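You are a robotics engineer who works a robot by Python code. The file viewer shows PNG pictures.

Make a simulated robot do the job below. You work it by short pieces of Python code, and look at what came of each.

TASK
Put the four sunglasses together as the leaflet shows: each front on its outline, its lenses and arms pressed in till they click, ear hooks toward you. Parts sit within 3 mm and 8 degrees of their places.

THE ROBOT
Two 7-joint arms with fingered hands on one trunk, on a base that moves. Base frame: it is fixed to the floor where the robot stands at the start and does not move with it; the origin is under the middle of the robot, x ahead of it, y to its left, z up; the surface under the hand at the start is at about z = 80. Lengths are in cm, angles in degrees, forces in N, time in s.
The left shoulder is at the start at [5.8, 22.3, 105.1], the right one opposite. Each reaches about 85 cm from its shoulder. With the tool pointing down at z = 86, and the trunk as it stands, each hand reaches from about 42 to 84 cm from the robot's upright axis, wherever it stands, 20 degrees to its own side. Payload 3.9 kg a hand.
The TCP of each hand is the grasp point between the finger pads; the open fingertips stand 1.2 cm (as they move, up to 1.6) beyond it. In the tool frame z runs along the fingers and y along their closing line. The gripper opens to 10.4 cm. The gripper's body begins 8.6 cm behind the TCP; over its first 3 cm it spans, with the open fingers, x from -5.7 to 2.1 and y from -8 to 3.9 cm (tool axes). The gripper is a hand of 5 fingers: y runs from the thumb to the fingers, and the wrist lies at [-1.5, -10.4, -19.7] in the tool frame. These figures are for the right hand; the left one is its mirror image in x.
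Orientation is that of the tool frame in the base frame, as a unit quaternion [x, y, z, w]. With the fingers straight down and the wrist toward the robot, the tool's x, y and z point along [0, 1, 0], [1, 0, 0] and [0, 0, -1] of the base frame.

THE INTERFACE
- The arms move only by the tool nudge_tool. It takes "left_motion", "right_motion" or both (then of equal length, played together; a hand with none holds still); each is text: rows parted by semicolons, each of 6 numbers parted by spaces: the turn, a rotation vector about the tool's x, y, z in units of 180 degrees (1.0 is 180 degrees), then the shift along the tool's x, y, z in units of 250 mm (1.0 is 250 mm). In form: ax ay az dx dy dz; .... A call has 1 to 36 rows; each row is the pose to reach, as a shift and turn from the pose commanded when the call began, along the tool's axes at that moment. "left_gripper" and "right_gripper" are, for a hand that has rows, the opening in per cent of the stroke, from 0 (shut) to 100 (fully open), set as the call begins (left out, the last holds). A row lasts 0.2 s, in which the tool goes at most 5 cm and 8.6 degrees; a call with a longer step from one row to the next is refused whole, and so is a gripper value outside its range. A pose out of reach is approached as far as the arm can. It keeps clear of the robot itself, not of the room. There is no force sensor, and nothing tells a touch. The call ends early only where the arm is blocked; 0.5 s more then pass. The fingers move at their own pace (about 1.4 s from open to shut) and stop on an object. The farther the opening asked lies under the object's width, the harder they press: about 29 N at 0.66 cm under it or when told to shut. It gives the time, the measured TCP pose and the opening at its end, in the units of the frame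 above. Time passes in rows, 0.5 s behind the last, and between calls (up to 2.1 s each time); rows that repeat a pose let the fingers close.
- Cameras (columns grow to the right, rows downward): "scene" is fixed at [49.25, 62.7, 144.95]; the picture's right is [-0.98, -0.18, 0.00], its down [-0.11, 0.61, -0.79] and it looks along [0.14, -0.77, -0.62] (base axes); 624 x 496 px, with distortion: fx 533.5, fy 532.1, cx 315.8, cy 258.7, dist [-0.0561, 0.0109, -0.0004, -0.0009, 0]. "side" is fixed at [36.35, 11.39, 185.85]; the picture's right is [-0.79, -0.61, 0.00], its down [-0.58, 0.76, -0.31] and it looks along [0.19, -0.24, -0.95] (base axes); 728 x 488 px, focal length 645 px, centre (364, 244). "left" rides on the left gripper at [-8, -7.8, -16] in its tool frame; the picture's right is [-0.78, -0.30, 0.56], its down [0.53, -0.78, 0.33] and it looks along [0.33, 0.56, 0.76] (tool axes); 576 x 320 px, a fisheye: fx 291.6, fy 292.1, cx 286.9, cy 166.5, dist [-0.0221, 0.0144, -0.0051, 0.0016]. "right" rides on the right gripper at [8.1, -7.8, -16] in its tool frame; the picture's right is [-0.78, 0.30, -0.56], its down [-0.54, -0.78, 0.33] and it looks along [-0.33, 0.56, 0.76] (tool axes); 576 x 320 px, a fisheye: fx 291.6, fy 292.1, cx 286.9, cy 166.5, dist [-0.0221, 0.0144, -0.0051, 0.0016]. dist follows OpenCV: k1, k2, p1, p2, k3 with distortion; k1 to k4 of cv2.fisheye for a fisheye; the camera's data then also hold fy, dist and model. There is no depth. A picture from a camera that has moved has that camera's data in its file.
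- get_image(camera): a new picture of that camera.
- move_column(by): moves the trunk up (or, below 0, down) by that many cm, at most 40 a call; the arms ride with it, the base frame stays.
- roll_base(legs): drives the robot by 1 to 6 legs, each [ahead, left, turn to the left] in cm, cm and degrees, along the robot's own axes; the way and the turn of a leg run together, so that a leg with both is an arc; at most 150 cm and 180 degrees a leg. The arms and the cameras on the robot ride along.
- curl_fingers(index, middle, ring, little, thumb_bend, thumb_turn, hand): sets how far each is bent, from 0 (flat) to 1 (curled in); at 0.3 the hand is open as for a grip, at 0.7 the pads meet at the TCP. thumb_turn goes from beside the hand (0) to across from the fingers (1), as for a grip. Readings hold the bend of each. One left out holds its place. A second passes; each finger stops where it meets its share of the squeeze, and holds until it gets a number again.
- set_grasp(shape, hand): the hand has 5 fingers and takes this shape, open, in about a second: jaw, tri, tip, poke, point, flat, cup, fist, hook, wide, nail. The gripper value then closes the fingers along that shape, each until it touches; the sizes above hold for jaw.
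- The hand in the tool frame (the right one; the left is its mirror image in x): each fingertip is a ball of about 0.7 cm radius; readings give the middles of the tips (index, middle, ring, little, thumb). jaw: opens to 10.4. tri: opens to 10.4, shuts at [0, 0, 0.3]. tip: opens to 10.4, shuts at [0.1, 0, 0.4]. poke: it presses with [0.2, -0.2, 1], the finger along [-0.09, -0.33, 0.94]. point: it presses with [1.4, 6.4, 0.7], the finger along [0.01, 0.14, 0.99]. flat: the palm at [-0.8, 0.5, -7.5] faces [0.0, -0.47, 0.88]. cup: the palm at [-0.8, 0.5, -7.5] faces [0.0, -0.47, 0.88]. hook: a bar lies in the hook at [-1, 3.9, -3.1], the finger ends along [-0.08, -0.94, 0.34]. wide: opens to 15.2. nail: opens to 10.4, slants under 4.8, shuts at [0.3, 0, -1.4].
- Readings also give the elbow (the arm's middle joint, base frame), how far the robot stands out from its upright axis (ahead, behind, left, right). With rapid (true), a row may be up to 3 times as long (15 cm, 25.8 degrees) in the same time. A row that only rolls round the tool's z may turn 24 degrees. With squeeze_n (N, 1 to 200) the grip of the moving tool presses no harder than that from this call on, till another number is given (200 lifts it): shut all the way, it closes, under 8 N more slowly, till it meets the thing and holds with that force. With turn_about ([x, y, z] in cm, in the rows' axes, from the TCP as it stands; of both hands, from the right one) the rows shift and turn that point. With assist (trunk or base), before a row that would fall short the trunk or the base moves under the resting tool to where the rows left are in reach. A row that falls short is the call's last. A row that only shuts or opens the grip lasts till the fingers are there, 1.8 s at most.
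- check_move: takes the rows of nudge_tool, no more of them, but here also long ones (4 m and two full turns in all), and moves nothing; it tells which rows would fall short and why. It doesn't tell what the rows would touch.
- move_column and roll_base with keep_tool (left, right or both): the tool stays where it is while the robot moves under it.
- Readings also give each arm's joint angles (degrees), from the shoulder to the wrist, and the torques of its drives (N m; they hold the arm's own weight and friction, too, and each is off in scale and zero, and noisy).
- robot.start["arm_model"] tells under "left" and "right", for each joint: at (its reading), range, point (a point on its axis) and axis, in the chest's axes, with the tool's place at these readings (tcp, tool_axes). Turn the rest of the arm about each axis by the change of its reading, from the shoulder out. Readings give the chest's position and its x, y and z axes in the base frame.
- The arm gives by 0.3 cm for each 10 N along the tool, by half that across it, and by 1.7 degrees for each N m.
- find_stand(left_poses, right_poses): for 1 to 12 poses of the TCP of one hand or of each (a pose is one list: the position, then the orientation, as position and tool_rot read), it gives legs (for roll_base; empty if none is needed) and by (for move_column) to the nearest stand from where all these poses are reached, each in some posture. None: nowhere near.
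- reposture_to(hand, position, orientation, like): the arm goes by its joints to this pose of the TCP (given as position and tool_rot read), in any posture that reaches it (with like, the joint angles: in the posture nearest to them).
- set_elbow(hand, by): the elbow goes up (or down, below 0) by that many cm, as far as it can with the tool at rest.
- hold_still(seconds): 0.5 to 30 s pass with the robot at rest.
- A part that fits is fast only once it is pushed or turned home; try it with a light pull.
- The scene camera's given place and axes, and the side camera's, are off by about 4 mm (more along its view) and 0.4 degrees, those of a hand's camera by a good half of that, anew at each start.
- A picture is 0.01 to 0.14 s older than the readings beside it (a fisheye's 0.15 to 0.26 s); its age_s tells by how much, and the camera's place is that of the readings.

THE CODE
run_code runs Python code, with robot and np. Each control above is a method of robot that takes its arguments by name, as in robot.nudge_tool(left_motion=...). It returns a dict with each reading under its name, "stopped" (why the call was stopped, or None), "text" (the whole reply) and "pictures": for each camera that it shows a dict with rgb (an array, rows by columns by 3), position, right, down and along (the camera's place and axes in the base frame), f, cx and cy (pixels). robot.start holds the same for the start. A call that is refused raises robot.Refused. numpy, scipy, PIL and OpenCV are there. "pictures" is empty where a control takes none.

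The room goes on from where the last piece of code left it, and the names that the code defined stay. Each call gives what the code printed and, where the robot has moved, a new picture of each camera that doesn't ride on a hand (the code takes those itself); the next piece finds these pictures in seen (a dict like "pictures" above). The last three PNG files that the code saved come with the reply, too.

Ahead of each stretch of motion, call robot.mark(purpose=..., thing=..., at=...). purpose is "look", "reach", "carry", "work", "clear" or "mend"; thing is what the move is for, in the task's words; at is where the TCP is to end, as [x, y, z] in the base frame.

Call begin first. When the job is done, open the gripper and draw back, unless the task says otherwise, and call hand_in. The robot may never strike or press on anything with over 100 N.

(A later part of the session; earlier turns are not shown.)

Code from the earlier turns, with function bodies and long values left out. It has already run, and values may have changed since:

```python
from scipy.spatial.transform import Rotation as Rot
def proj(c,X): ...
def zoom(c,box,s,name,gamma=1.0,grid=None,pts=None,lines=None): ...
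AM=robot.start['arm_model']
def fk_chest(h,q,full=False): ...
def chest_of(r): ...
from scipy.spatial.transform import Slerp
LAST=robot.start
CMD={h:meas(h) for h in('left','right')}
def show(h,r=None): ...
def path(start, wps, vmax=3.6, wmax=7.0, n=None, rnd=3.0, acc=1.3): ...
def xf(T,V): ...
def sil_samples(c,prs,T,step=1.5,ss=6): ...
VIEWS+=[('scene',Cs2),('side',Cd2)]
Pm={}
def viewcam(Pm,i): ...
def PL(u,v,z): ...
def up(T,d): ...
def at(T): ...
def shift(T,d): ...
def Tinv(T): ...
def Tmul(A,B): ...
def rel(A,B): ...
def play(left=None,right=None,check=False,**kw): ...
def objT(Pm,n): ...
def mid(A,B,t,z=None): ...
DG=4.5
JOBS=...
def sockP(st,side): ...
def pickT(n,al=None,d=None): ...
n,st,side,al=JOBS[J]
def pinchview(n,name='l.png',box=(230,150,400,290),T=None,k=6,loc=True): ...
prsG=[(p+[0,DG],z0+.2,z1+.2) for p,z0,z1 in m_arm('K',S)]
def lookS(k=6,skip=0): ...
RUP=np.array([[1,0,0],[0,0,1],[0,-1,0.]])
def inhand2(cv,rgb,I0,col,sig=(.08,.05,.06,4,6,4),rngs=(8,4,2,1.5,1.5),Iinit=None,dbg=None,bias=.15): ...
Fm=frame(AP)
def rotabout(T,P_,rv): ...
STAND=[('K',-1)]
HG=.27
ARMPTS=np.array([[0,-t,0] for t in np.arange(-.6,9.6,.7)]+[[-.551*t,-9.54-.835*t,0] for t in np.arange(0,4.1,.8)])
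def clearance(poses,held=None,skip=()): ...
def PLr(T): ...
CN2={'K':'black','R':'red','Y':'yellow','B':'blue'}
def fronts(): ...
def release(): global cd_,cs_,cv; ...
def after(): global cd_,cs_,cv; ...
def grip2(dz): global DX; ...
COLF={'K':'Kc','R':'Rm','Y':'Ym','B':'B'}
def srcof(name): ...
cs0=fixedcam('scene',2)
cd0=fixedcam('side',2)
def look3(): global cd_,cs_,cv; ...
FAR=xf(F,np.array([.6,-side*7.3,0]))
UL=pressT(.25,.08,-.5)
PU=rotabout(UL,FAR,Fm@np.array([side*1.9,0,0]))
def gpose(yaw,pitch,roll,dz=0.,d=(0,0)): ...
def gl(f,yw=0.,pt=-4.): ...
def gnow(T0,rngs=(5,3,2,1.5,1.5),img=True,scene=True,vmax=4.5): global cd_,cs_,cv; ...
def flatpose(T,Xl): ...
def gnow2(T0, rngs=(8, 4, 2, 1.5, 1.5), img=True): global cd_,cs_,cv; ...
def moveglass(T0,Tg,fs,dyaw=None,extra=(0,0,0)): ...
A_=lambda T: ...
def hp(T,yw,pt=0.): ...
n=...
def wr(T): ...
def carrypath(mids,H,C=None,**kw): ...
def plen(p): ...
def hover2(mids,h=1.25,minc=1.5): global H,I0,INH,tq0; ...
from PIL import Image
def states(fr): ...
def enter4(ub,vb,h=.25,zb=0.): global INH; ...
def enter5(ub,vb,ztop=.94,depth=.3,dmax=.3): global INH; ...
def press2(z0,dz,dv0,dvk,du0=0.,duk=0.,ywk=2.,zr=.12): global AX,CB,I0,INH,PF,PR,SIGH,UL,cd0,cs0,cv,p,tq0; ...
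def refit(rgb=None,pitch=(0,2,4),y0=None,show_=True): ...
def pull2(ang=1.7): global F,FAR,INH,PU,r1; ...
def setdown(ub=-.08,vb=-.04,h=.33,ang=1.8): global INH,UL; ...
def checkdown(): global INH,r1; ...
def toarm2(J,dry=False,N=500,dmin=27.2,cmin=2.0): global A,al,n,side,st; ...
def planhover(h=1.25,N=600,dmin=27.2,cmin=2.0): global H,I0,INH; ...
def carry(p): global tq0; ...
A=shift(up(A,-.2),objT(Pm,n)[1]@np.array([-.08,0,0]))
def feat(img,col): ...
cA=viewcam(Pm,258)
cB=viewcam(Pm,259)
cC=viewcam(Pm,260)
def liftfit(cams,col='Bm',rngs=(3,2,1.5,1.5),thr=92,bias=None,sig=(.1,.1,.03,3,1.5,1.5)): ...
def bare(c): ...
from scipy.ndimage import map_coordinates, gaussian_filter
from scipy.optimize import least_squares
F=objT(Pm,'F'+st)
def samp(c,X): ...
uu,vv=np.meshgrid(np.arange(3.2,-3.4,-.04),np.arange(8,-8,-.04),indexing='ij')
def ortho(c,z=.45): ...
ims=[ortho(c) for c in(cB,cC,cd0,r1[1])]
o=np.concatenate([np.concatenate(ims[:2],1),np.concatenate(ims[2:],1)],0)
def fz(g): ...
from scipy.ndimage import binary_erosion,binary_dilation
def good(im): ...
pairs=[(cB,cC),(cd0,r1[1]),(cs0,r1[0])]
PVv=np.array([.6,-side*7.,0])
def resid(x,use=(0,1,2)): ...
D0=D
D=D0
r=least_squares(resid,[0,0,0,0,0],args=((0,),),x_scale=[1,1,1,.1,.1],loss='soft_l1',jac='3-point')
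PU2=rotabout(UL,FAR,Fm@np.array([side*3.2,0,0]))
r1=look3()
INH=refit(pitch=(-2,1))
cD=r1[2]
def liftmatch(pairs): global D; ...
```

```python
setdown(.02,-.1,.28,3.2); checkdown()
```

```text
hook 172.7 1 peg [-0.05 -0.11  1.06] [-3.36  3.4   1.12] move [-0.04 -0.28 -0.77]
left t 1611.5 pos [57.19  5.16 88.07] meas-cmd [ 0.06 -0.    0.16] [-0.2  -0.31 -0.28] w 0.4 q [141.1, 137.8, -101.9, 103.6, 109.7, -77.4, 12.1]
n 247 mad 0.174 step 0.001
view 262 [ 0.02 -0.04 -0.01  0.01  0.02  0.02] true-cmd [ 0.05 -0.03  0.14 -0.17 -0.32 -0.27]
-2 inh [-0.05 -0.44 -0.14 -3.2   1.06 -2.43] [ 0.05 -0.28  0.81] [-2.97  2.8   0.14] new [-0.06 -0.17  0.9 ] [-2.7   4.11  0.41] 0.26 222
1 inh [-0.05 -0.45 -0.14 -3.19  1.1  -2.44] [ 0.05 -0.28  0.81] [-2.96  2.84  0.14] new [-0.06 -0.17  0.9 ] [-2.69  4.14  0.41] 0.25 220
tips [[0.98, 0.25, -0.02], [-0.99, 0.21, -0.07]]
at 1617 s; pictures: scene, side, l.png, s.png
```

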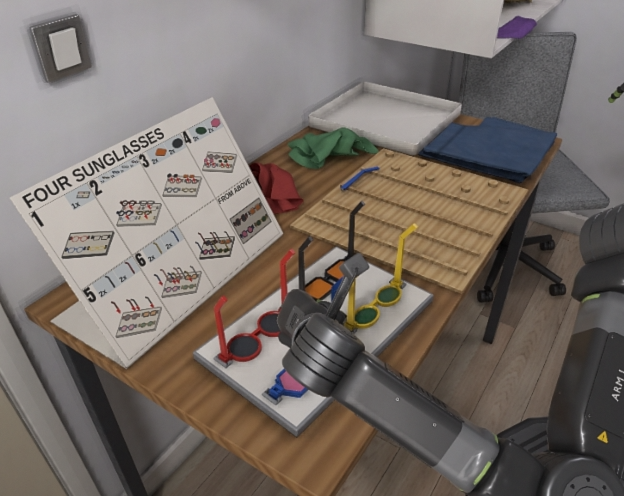

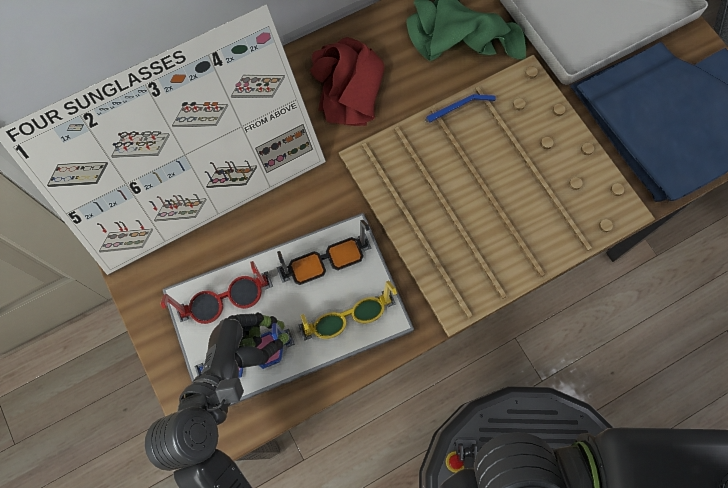

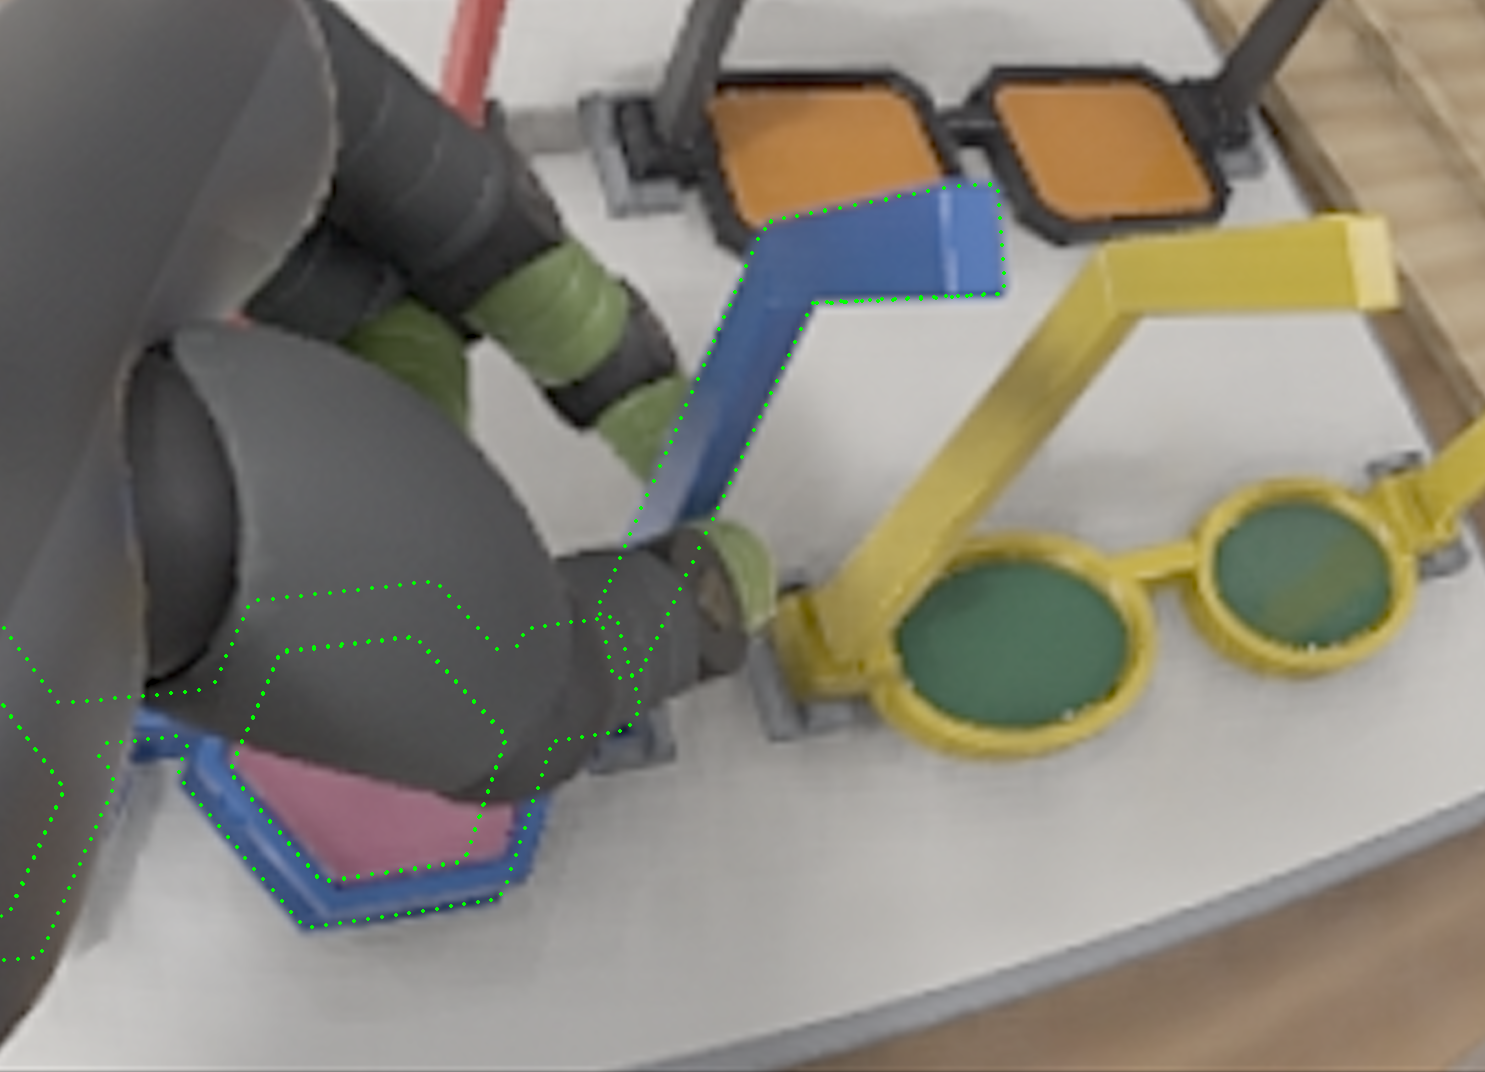

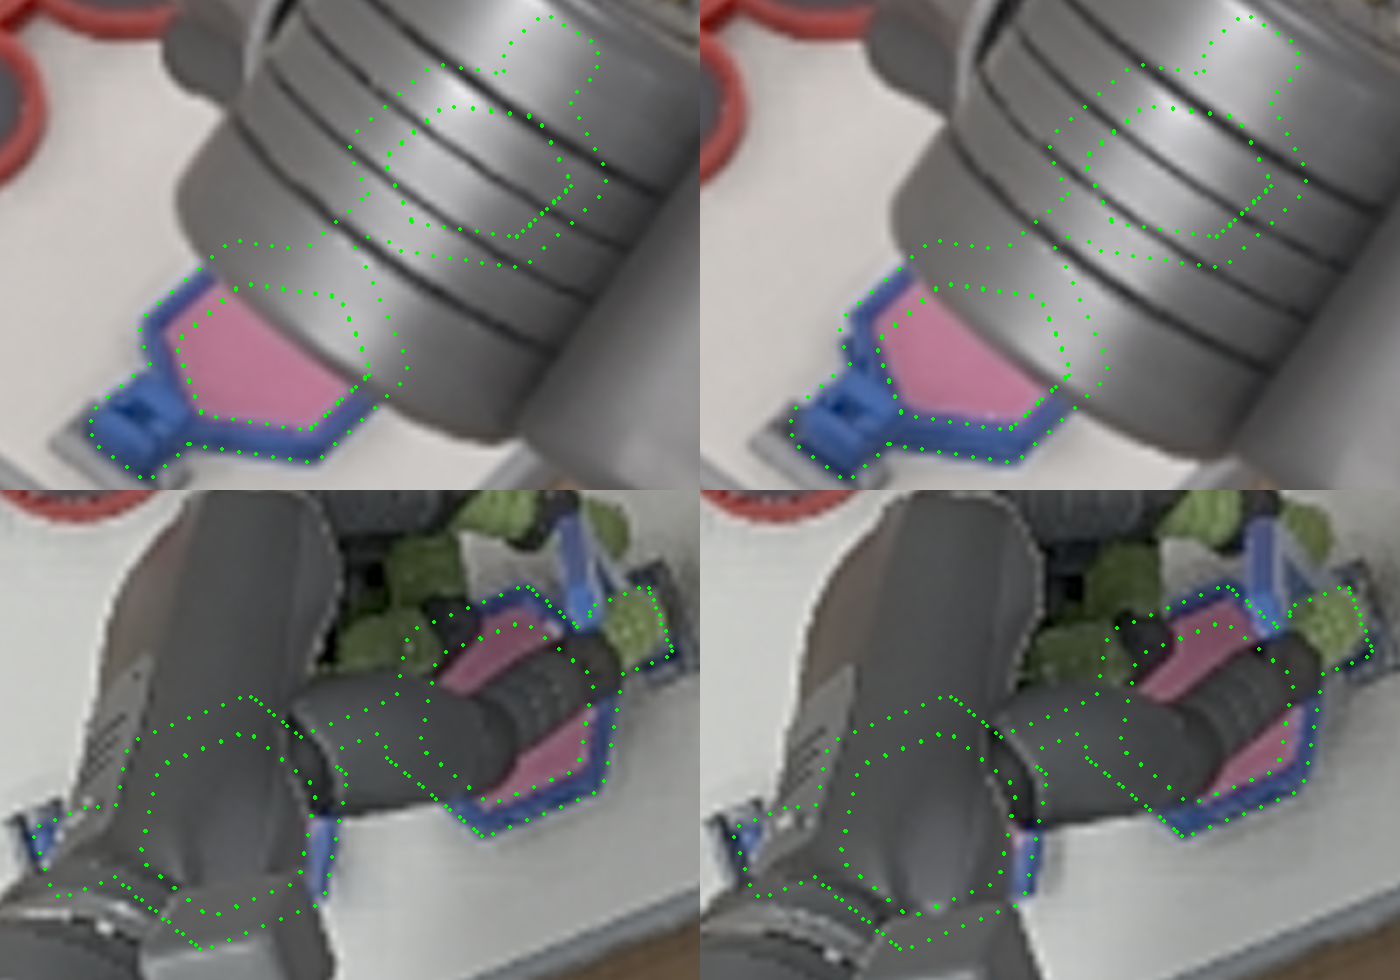

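```python
liftmatch([(cB,r1[2]),(cd0,r1[1]),(cs0,r1[0])])
C0=CMD['left']; robot.mark(purpose='mend',thing='blue front',at=at(C0))
W=[shift(C0,Fm@np.array([0,v,z])) for v,z in((.03,.3),(.15,.48),(.3,.48),(.3,.36),(.22,.17),(.1,.02),(.04,-.03))]
play(left=W); show('left'); checkdown(); liftmatch([(cB,r1[2]),(cd0,r1[1]),(cs0,r1[0])])
```

```text
(0, 1, 2) lift deg, roll, yaw, du, dv [ 2.28 -0.06  0.64 -0.09 -0.15]
(0,) lift deg, roll, yaw, du, dv [ 4.91 -0.19 -0.46  0.04 -0.14]
(1, 2) lift deg, roll, yaw, du, dv [ 2.08 -0.28  0.23 -0.07 -0.18]
left t 1618.9 pos [57.13  5.11 87.93] meas-cmd [-0.02 -0.09  0.05] [ 0.11 -0.24 -0.16] w 0.52 q [140.8, 137.9, -102.1, 103.6, 109.7, -77.1, 12.0]
n 244 mad 0.166 step 0.002
view 263 [-0.01  0.05 -0.13  0.05  0.02  0.01] true-cmd [ 0.03 -0.05 -0.01  0.11 -0.18 -0.17]
-2 inh [-0.08 -0.3  -0.11 -1.66  1.73 -2.47] [ 0.   -0.09  0.48] [-1.29  3.39  0.35] new [-0.02  0.    0.62] [-1.06  5.44  0.04] 0.18 221
1 inh [-0.08 -0.3  -0.11 -1.65  1.74 -2.47] [ 0.   -0.09  0.48] [-1.28  3.41  0.35] new [-0.02  0.    0.62] [-1.06  5.44  0.04] 0.18 221
tips [[1.13, 0.05, -0.15], [-1.04, -0.01, -0.06]]
(0, 1, 2) lift deg, roll, yaw, du, dv [ 0.94  0.24  0.4  -0.03  0.  ]
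(0,) lift deg, roll, yaw, du, dv [ 2.39  0.06 -0.25  0.09  0.05]
(1, 2) lift deg, roll, yaw, du, dv [ 0.65  0.03  0.06 -0.01 -0.02]
at 1624 s; pictures: scene, side, l.png, s.png
```

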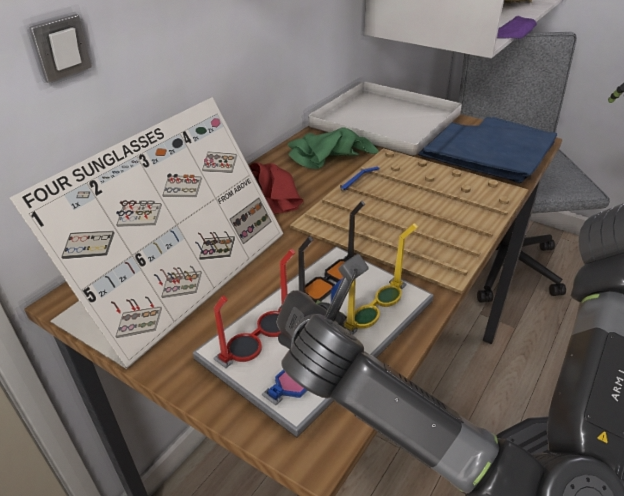

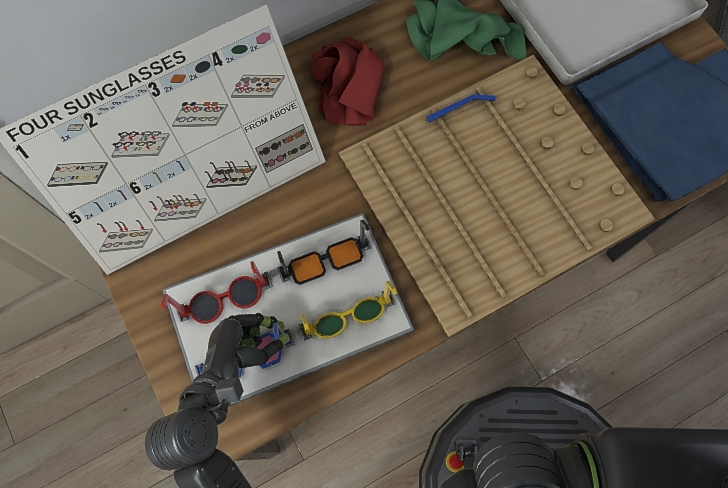

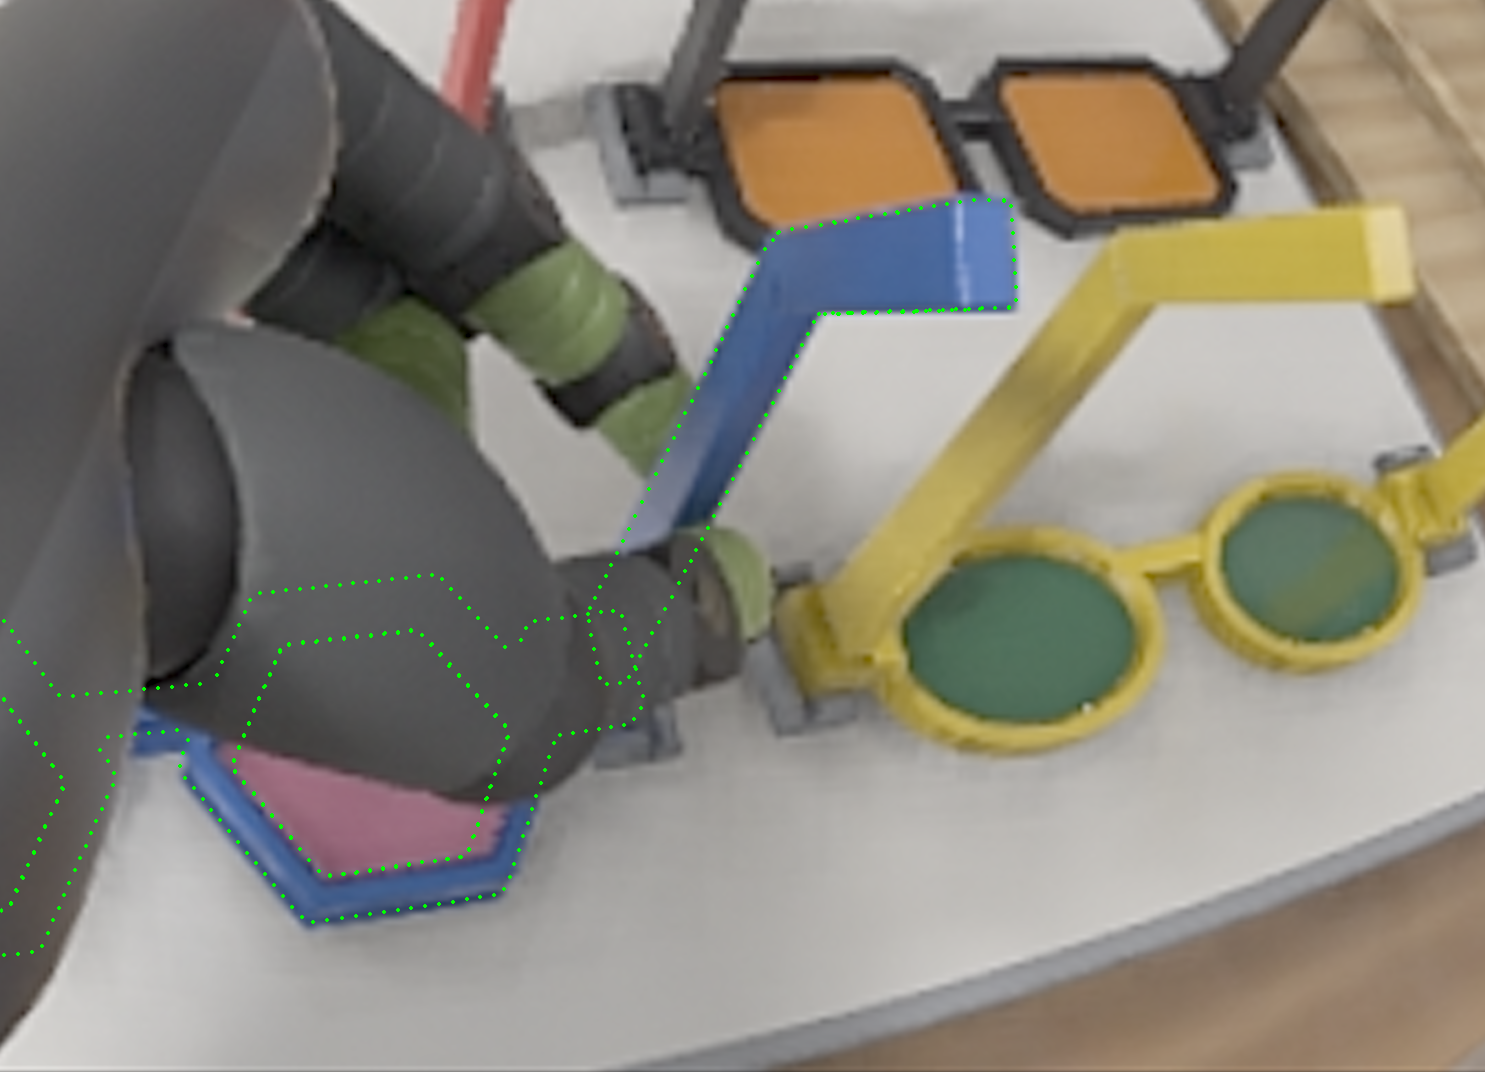

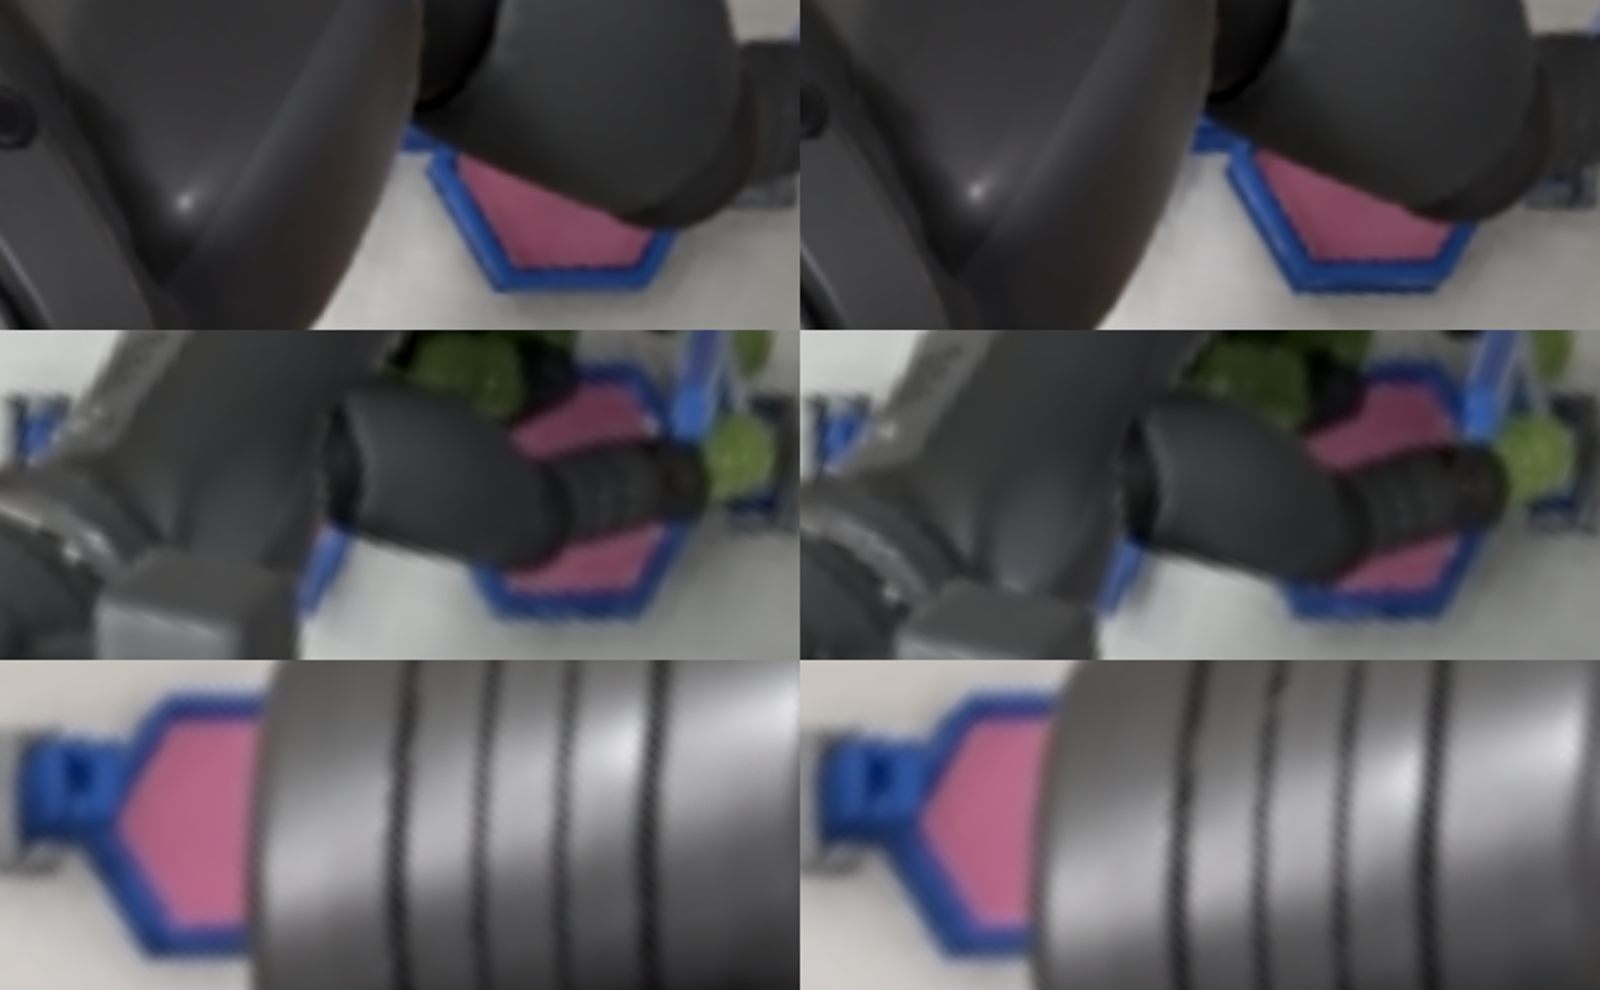

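```python
C0=CMD['left']; play(left=[shift(C0,Fm@np.array([0,-.04,-.14]))]); show('left')
B=CMD['left']; cl=clearance([B,shift(B,Fm@np.array([0,2.2,1.2])),shift(B,Fm@np.array([0,4.0,5.0]))]); print(cl); assert cl[0]>1.2
release(); after()
```

```text
left t 1626.6 pos [57.    5.05 87.76] meas-cmd [-0.13 -0.11  0.02] [ 0.11 -0.24 -0.16] w 0.5 q [140.8, 138.1, -102.4, 103.9, 109.6, -76.8, 12.0]
(3.0, 0)
left t 1630.7 pos [59.11  8.41 92.66] meas-cmd [-0.05 -0.2  -0.08] [ 0.11 -0.24 -0.16] w 2.45 q [138.7, 132.5, -93.6, 96.0, 113.1, -84.2, 12.1]
n 396 mad 0.177 step 0.001
view 264 [-0.06  0.04  0.02  0.06  0.04 -0.15] true-cmd [-0.06 -0.09 -0.18  0.1  -0.17 -0.32]
fronts {'R': [-0.12, 0.06, 0.1], 'K': [-0.04, 0.05, -0.24], 'B': [0.01, -0.02, 0.31], 'Y': [-0.06, 0.04, 0.0]}
('B', -1) gap 0.36 shift [-0.09  0.12] tilt [-0.08  5.02 -0.02]
('B', -1) gap 0.27 shift [-0.08  0.12] tilt [0.13 4.5  0.2 ]
at 1638 s; pictures: scene, side, l.png
```

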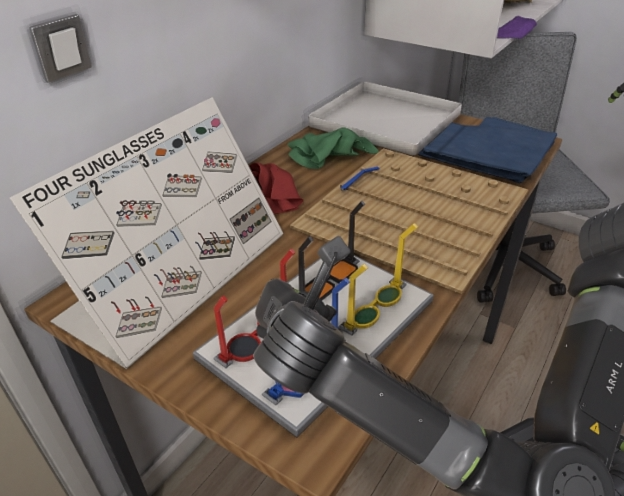

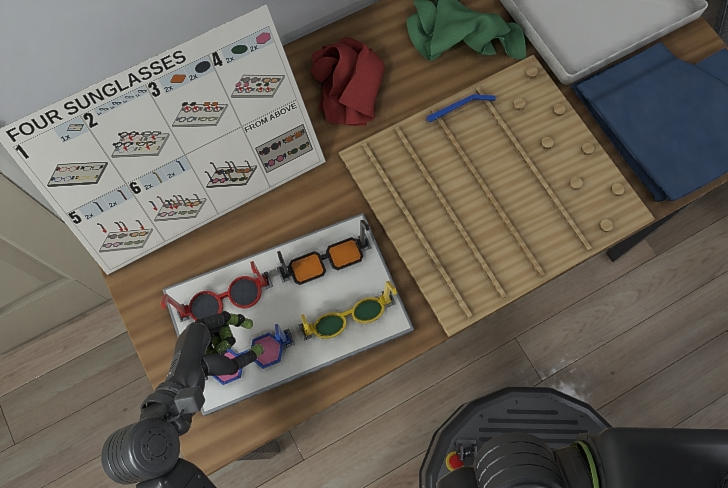

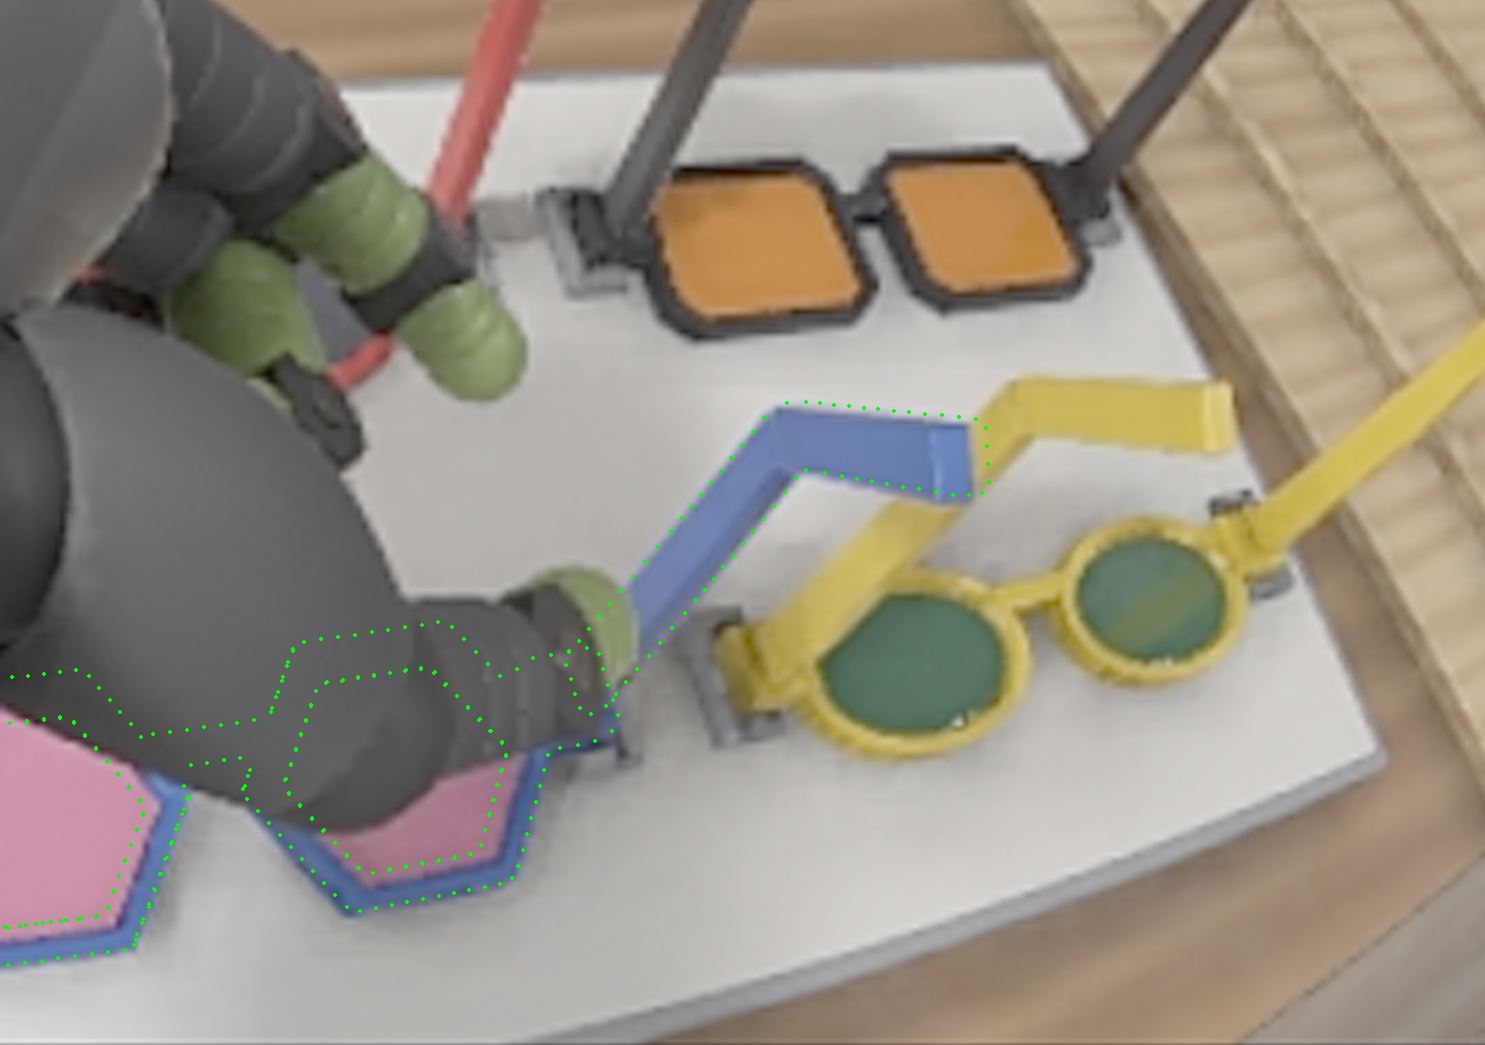

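```python
def simelbow(p,q0,gain=2.):
    cp,cR=chest_of(LAST); rg=np.array(AM['left']['range']); md=rg.mean(1); half=(rg[:,1]-rg[:,0])/2; q=np.array(q0,float); out=[]
    O=np.concatenate([xf((sockP(*s)+[0,0,HG],objT(Pm,'F'+s[0])[1]@RUP),ARMPTS) for s in STAND])
    for T in p:
        Pc=cR.T@(T[0]-cp); Rc=cR.T@T[1]
        for it in range(6):
            pp,r,pts,axs=fk_chest('left',q,True); e=np.r_[Pc-pp,20*Rot.from_matrix(Rc@r.T).as_rotvec()]; J=np.r_[np.cross(axs,pp-pts).T,20*axs.T]
            dq=np.degrees(J.T@np.linalg.solve(J@J.T+np.eye(6),e)); x=(q-md)/half; dq+=(np.eye(7)-np.linalg.pinv(J)@J)@(-x**5*gain); q=np.clip(q+dq,rg[:,0],rg[:,1])
        pts=fk_chest('left',q,True)[2]@cR.T+cp; L=np.concatenate([np.linspace(pts[a],pts[b],10) for a,b in((2,3),(3,4),(4,5))])
        out.append((np.round(Fm.T@(pts[3]-PL(0,0,0))).astype(int).tolist(),round(float(np.linalg.norm(L[:,None]-O,axis=2).min()-6.),1)))
    return q,out
n_,_,_,al_=JOBS[7]; A_=up(pickT(n_,al_),-.03); C=CMD['left']; sl=Slerp([0,1],Rot.from_matrix([C[1],A_[1]])); Rr=lambda t:sl(t).as_matrix(); print(PLr(C),PLr(A_))
for m in([(-1.8,4.6,99.3,.16),(5,-20.3,99.5,.54)],[(-1.8,4.6,99.6,.16),(9,-20.3,99.5,.54)]):
    p=path(C,[(PL(u,v,z),Rr(t)) for u,v,z,t in m]+[up(A_,5),A_],vmax=3.6,wmax=7,rnd=2.5,acc=.9); print(len(p),clearance(p))
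    for g in(0,2,6):
        q,o=simelbow(p,LAST['left_joint angles'],g); k=int(np.argmin([x[1] for x in o])); print(g,np.round(q),o[-1],'min',k,o[k])
```

```text
[-4.5  6.2 92.7] [ 23.6 -40.1  82.3]
23 (2.0, 2)
0 [  97.    4. -108.   35.   47.  -92.   52.] ([-6, -31, 103], 9.6) min 16 ([-4, -15, 110], 7.1)
2 [  96.    4. -103.   35.   43.  -93.   51.] ([-6, -31, 102], 9.3) min 16 ([-3, -15, 109], 6.2)
6 [  95.    4. -101.   35.   41.  -93.   50.] ([-6, -31, 102], 9.2) min 12 ([-9, 1, 107], 5.6)
23 (2.0, 2)
0 [  98.    4. -109.   35.   48.  -92.   52.] ([-6, -31, 103], 9.7) min 17 ([-3, -20, 109], 7.3)
2 [  96.    4. -102.   35.   42.  -93.   51.] ([-6, -31, 102], 9.2) min 16 ([-3, -15, 109], 6.1)
6 [  95.    5. -100.   35.   40.  -94.   50.] ([-6, -31, 102], 9.1) min 12 ([-10, 1, 107], 5.4)
at 1638 s; pictures: none, as the robot has not moved
```

```python
toarm2(7); cv=pinchview(n,k=4); ids=fronts()
```

```text
23 rows, clearance (2.1, 5) wrist 37.9 [[-1.53, 4.89, 99.66, 0.15], [14.8, -22.16, 98.28, 0.54]]
left t 1644.9 pos [ 59.84 -45.7   82.46] meas-cmd [-0.1  -0.07  0.19] [ 0.29 -0.09  0.2 ] w 2.45 q [98.6, 4.6, -110.9, 36.9, 50.5, -91.6, 53.1]
elbow [ -5.5 -31.  103.3]
n 169 mad 0.201 step 0.001
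view 265 [ 0.1   0.14 -0.06 -0.03  0.04  0.  ] true-cmd [ 0.06 -0.02  0.07  0.15 -0.05  0.13]
tips in arm frame [[2.09, -4.45, -0.02], [-1.93, -4.5, -0.19]]
fronts {'R': [0.01, 0.07, 0.06], 'K': [-0.03, -0.03, -0.28], 'B': [-0.01, -0.03, 0.32], 'Y': [-0.05, -0.06, -0.03]}
at 1652 s; pictures: scene, side, l.png
```

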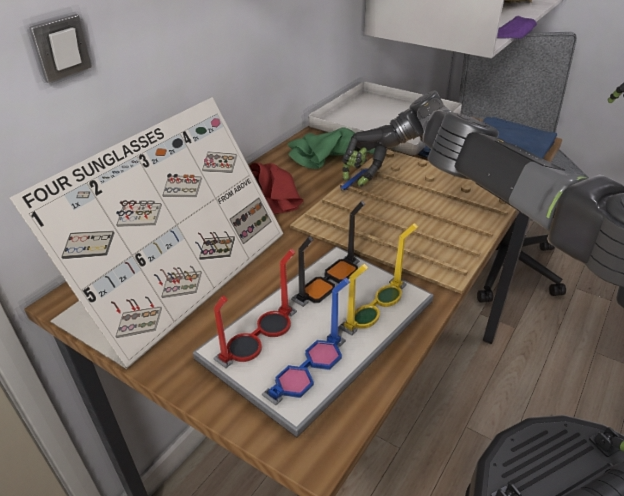

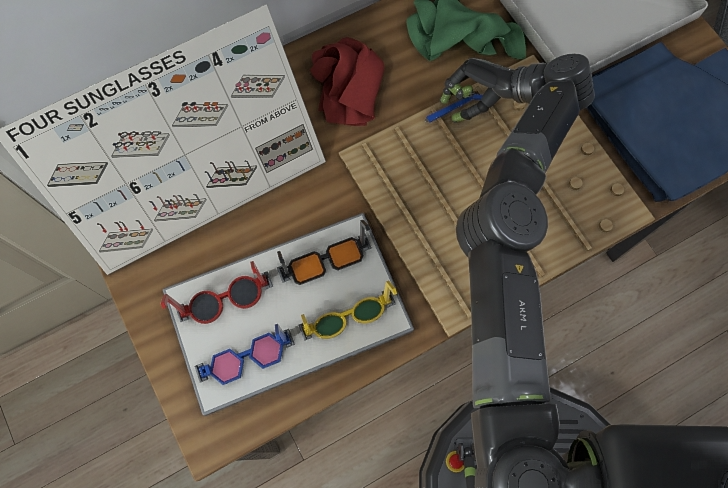

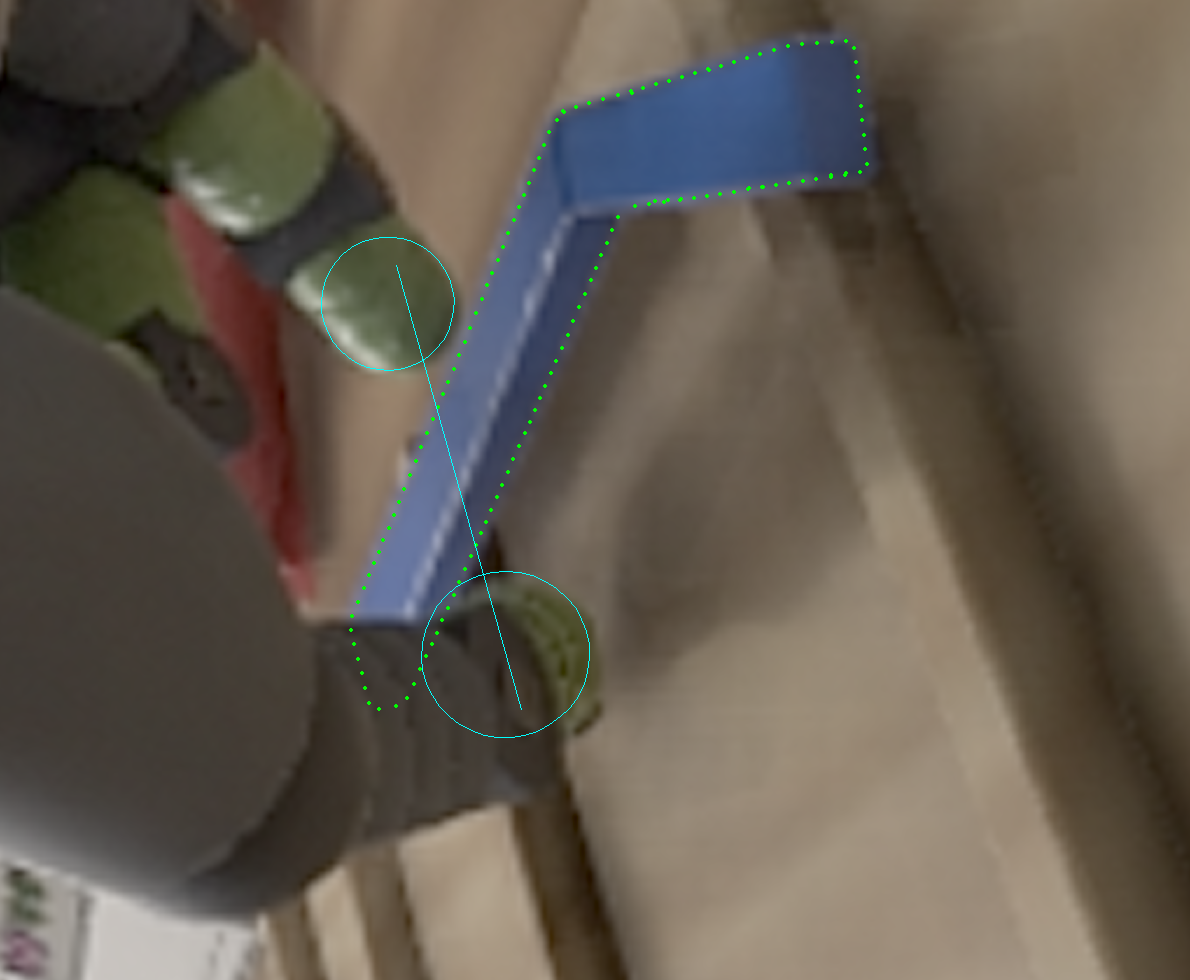

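```python
A=shift(up(A,-.11),objT(Pm,n)[1]@np.array([-.03,-.08,0])); play(left=[A]); show('left'); cv=pinchview(n,k=3)
tp=(xf(cv['pose'],np.array(LAST['left_fingertips']))[[0,4]]-objT(Pm,n)[0])@objT(Pm,n)[1]; zt_=tp[:,2].mean(); print(zt_)
if -.33<zt_<-.17:
    I=grip2(0); print('tips in arm',np.round((np.array(LAST['left_fingertips'])[[0,4]]-I[0])@I[1],2).tolist())
```

```text
left t 1654.2 pos [ 59.82 -45.84  82.28] meas-cmd [-0.06 -0.14  0.12] [ 0.29 -0.09  0.2 ] w 2.45 q [98.4, 4.3, -110.9, 36.4, 50.4, -91.5, 53.0]
n 163 mad 0.173 step 0.001
view 268 [ 0.07  0.12 -0.05 -0.02  0.03  0.  ] true-cmd [ 0.07 -0.03  0.05  0.18 -0.06  0.14]
tips in arm frame [[2.07, -4.53, -0.15], [-1.95, -4.58, -0.33]]
-0.24278128344207062
view 269 [0. 0. 0. 0. 0. 0.] true-cmd [-0.06 -0.23 -0.02  0.15 -0.13  0.14]
w 0.46 tips [[0.96, -0.35, -0.19], [-0.96, -0.26, -0.22]]
in hand [ 0.05 -0.04 -0.12  0.27 -0.87  0.25]
tips in arm [[0.91, -0.31, -0.08], [-1.01, -0.21, -0.09]]
at 1662 s; pictures: scene, side, l.png
```

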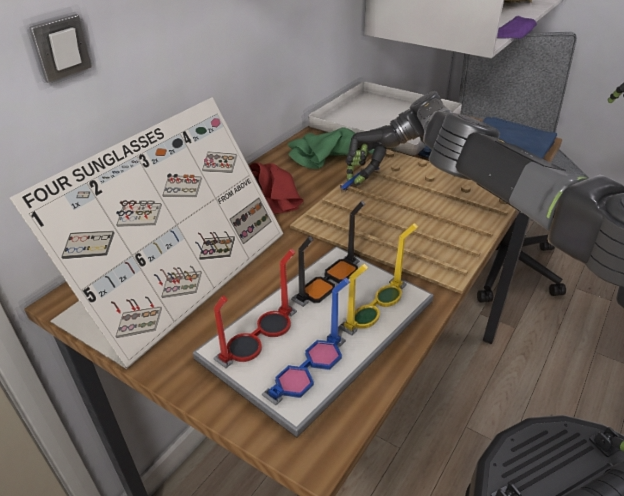

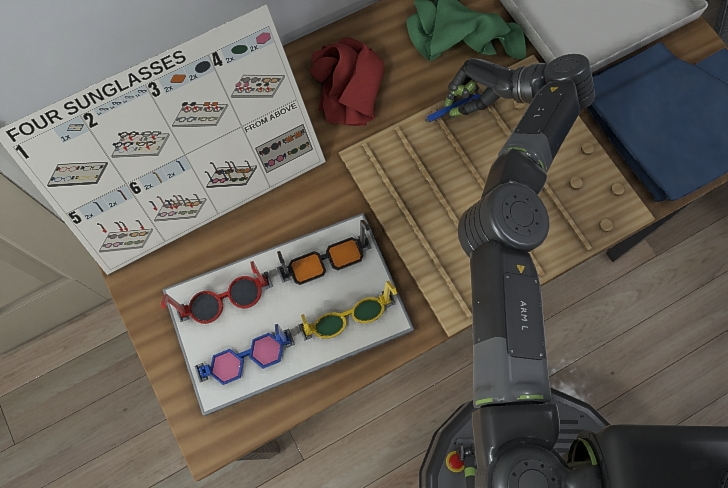

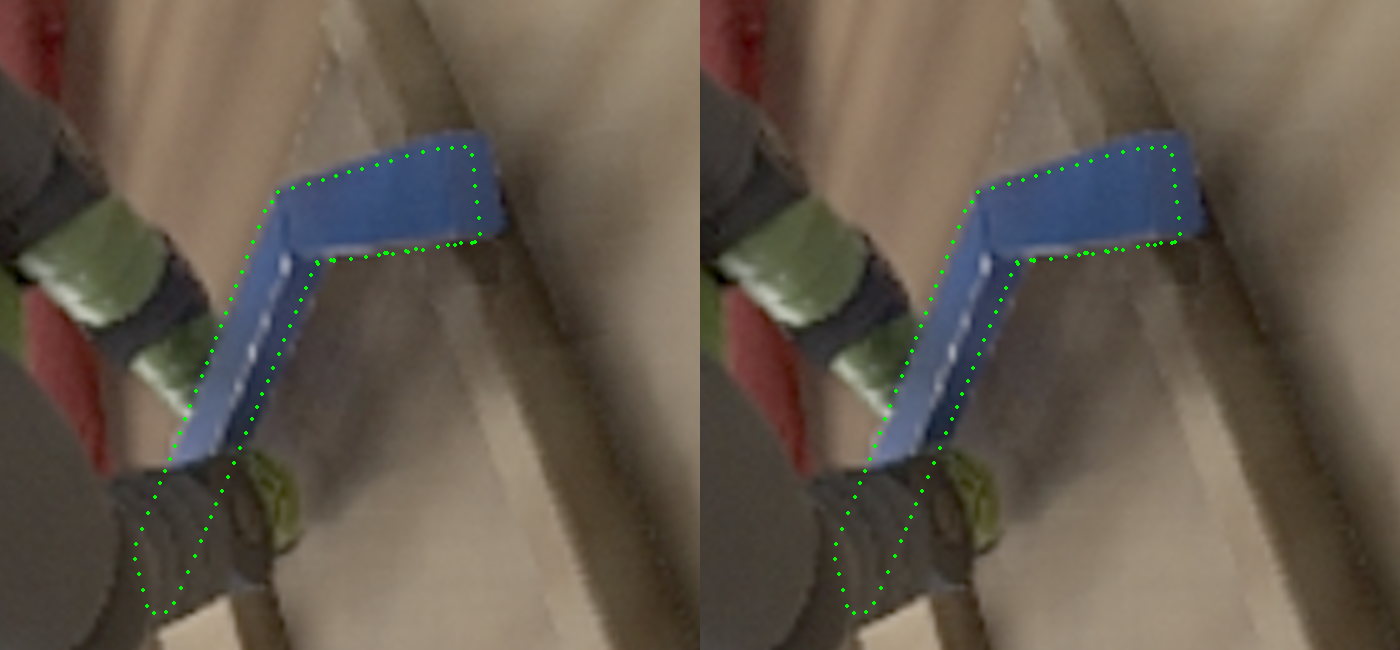

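```python
i=len(VIEWS)-1
for j in range(6): Pm[('v',i,j)]=Pm[('v',i-1,j)]
cv=viewcam(Pm,i); TG=(xf(objT(Pm,n),np.array([0,-DG,-.2])),objT(Pm,n)[1]); NOM=Tmul(Tinv(cv['pose']),TG)
print('tips nom',np.round((np.array(LAST['left_fingertips'])[[0,4]]-NOM[0])@NOM[1],2).tolist())
I=inhand2(cv,cv['rgb'],NOM,COLF[st],sig=(.3,.05,.05,2,4,4),rngs=(12,8,4,2,1.5)); r=rel(I,NOM); DX=float(r[0]); print('in hand',r,'tips in arm',np.round((np.array(LAST['left_fingertips'])[[0,4]]-I[0])@I[1],2).tolist())
SIGH=(.06,.06,.04,4,6,4); PP=planhover(cmin=2.2,N=900); print([clearance([T],INH)[0] for T in PP])
for g in(0,2,6):
    q,o=simelbow(PP,LAST['left_joint angles'],g); k=int(np.argmin([x[1] for x in o])); print(g,np.round(q),o[-1],'min',k,o[k])
```

```text
tips nom [[0.98, -0.21, -0.24], [-0.94, -0.12, -0.27]]
in hand [-0.01 -0.03 -0.13  0.11 -0.6   0.2 ] tips in arm [[0.99, -0.19, -0.12], [-0.93, -0.09, -0.14]]
29 rows, clearance (2.7, 19) wrist 31.6 [[2.79, -20.95, 103.93, 0.35], [-4.09, 11.2, 98.22, 0.9]]
[24.8, 24.8, 24.1, 22.2, 19.5, 16.8, 14.2, 11.6, 9.1, 7.0, 5.2, 3.6, 3.5, 3.7, 4.5, 5.7, 4.6, 3.4, 3.9, 2.7, 2.9, 3.8, 5.9, 4.3, 3.3, 3.8, 4.5, 5.0, 5.2]
0 [147. 129. -93.  73. 106. -95.  -7.] ([-37, 11, 91], 19.2) min 4 ([-3, -21, 109], 7.8)
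2 [133. 128. -94.  73. 119. -86. -10.] ([-39, 12, 95], 19.2) min 4 ([-3, -21, 109], 7.2)
6 [128. 128. -95.  73. 123. -83. -12.] ([-40, 13, 96], 19.2) min 4 ([-3, -21, 108], 6.5)
at 1662 s; pictures: none, as the robot has not moved
```

```python
show('left'); robot.mark(purpose='mend',thing=CN2[st]+' arm',at=at(up(A,.1)))
A0=A; A=up(A,.07); play(left=[A0,A0,A],lg=17); show('left')
def gripB():
    global NOM,I,DX,cv,INH
    play(left=[A]*3,lg=0,squeeze_n=10); show('left'); c,fr=lookS(3,1); i=len(VIEWS)-1
    for j in range(6): Pm[('v',i,j)]=Pm[('v',268,j)]
    cv=viewcam(Pm,i); TG=(xf(objT(Pm,n),np.array([0,-DG,-.2])),objT(Pm,n)[1]); NOM=Tmul(Tinv(cv['pose']),TG)
    I=inhand2(cv,cv['rgb'],NOM,COLF[st],sig=(.3,.05,.05,2,4,4),rngs=(12,8,4,2,1.5)); r=rel(I,NOM); DX=float(r[0]); INH=I; tp=np.array(LAST['left_fingertips'])[[0,4]]
    print('tips nom',np.round((tp-NOM[0])@NOM[1],2).tolist(),'in hand',r,'tips in arm',np.round((tp-I[0])@I[1],2).tolist())
    zoom(cv,(250,130,390,260),6,'l.png',.6,pts=sil_samples(cv,prsG,Tmul(cv['pose'],I),step=3)['p'])
print(srcof('lookS')); gripB()
```

```text
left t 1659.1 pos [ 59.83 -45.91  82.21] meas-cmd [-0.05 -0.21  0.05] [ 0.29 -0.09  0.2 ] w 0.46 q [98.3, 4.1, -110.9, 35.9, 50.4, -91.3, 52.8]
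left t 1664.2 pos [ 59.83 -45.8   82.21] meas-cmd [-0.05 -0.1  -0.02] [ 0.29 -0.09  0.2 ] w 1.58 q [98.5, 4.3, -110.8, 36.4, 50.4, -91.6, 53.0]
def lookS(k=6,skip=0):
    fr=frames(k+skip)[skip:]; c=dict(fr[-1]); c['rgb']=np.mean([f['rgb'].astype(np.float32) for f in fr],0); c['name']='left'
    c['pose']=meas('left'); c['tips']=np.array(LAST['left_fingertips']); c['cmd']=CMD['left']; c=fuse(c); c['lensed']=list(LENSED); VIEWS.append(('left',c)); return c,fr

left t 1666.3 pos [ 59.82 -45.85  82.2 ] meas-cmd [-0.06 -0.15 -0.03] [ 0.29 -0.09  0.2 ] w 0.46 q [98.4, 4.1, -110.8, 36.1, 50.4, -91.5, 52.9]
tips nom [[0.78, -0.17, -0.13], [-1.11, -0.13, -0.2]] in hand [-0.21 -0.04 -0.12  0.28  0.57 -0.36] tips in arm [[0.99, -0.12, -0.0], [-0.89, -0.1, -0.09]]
at 1669 s; pictures: scene, side, l.png
```

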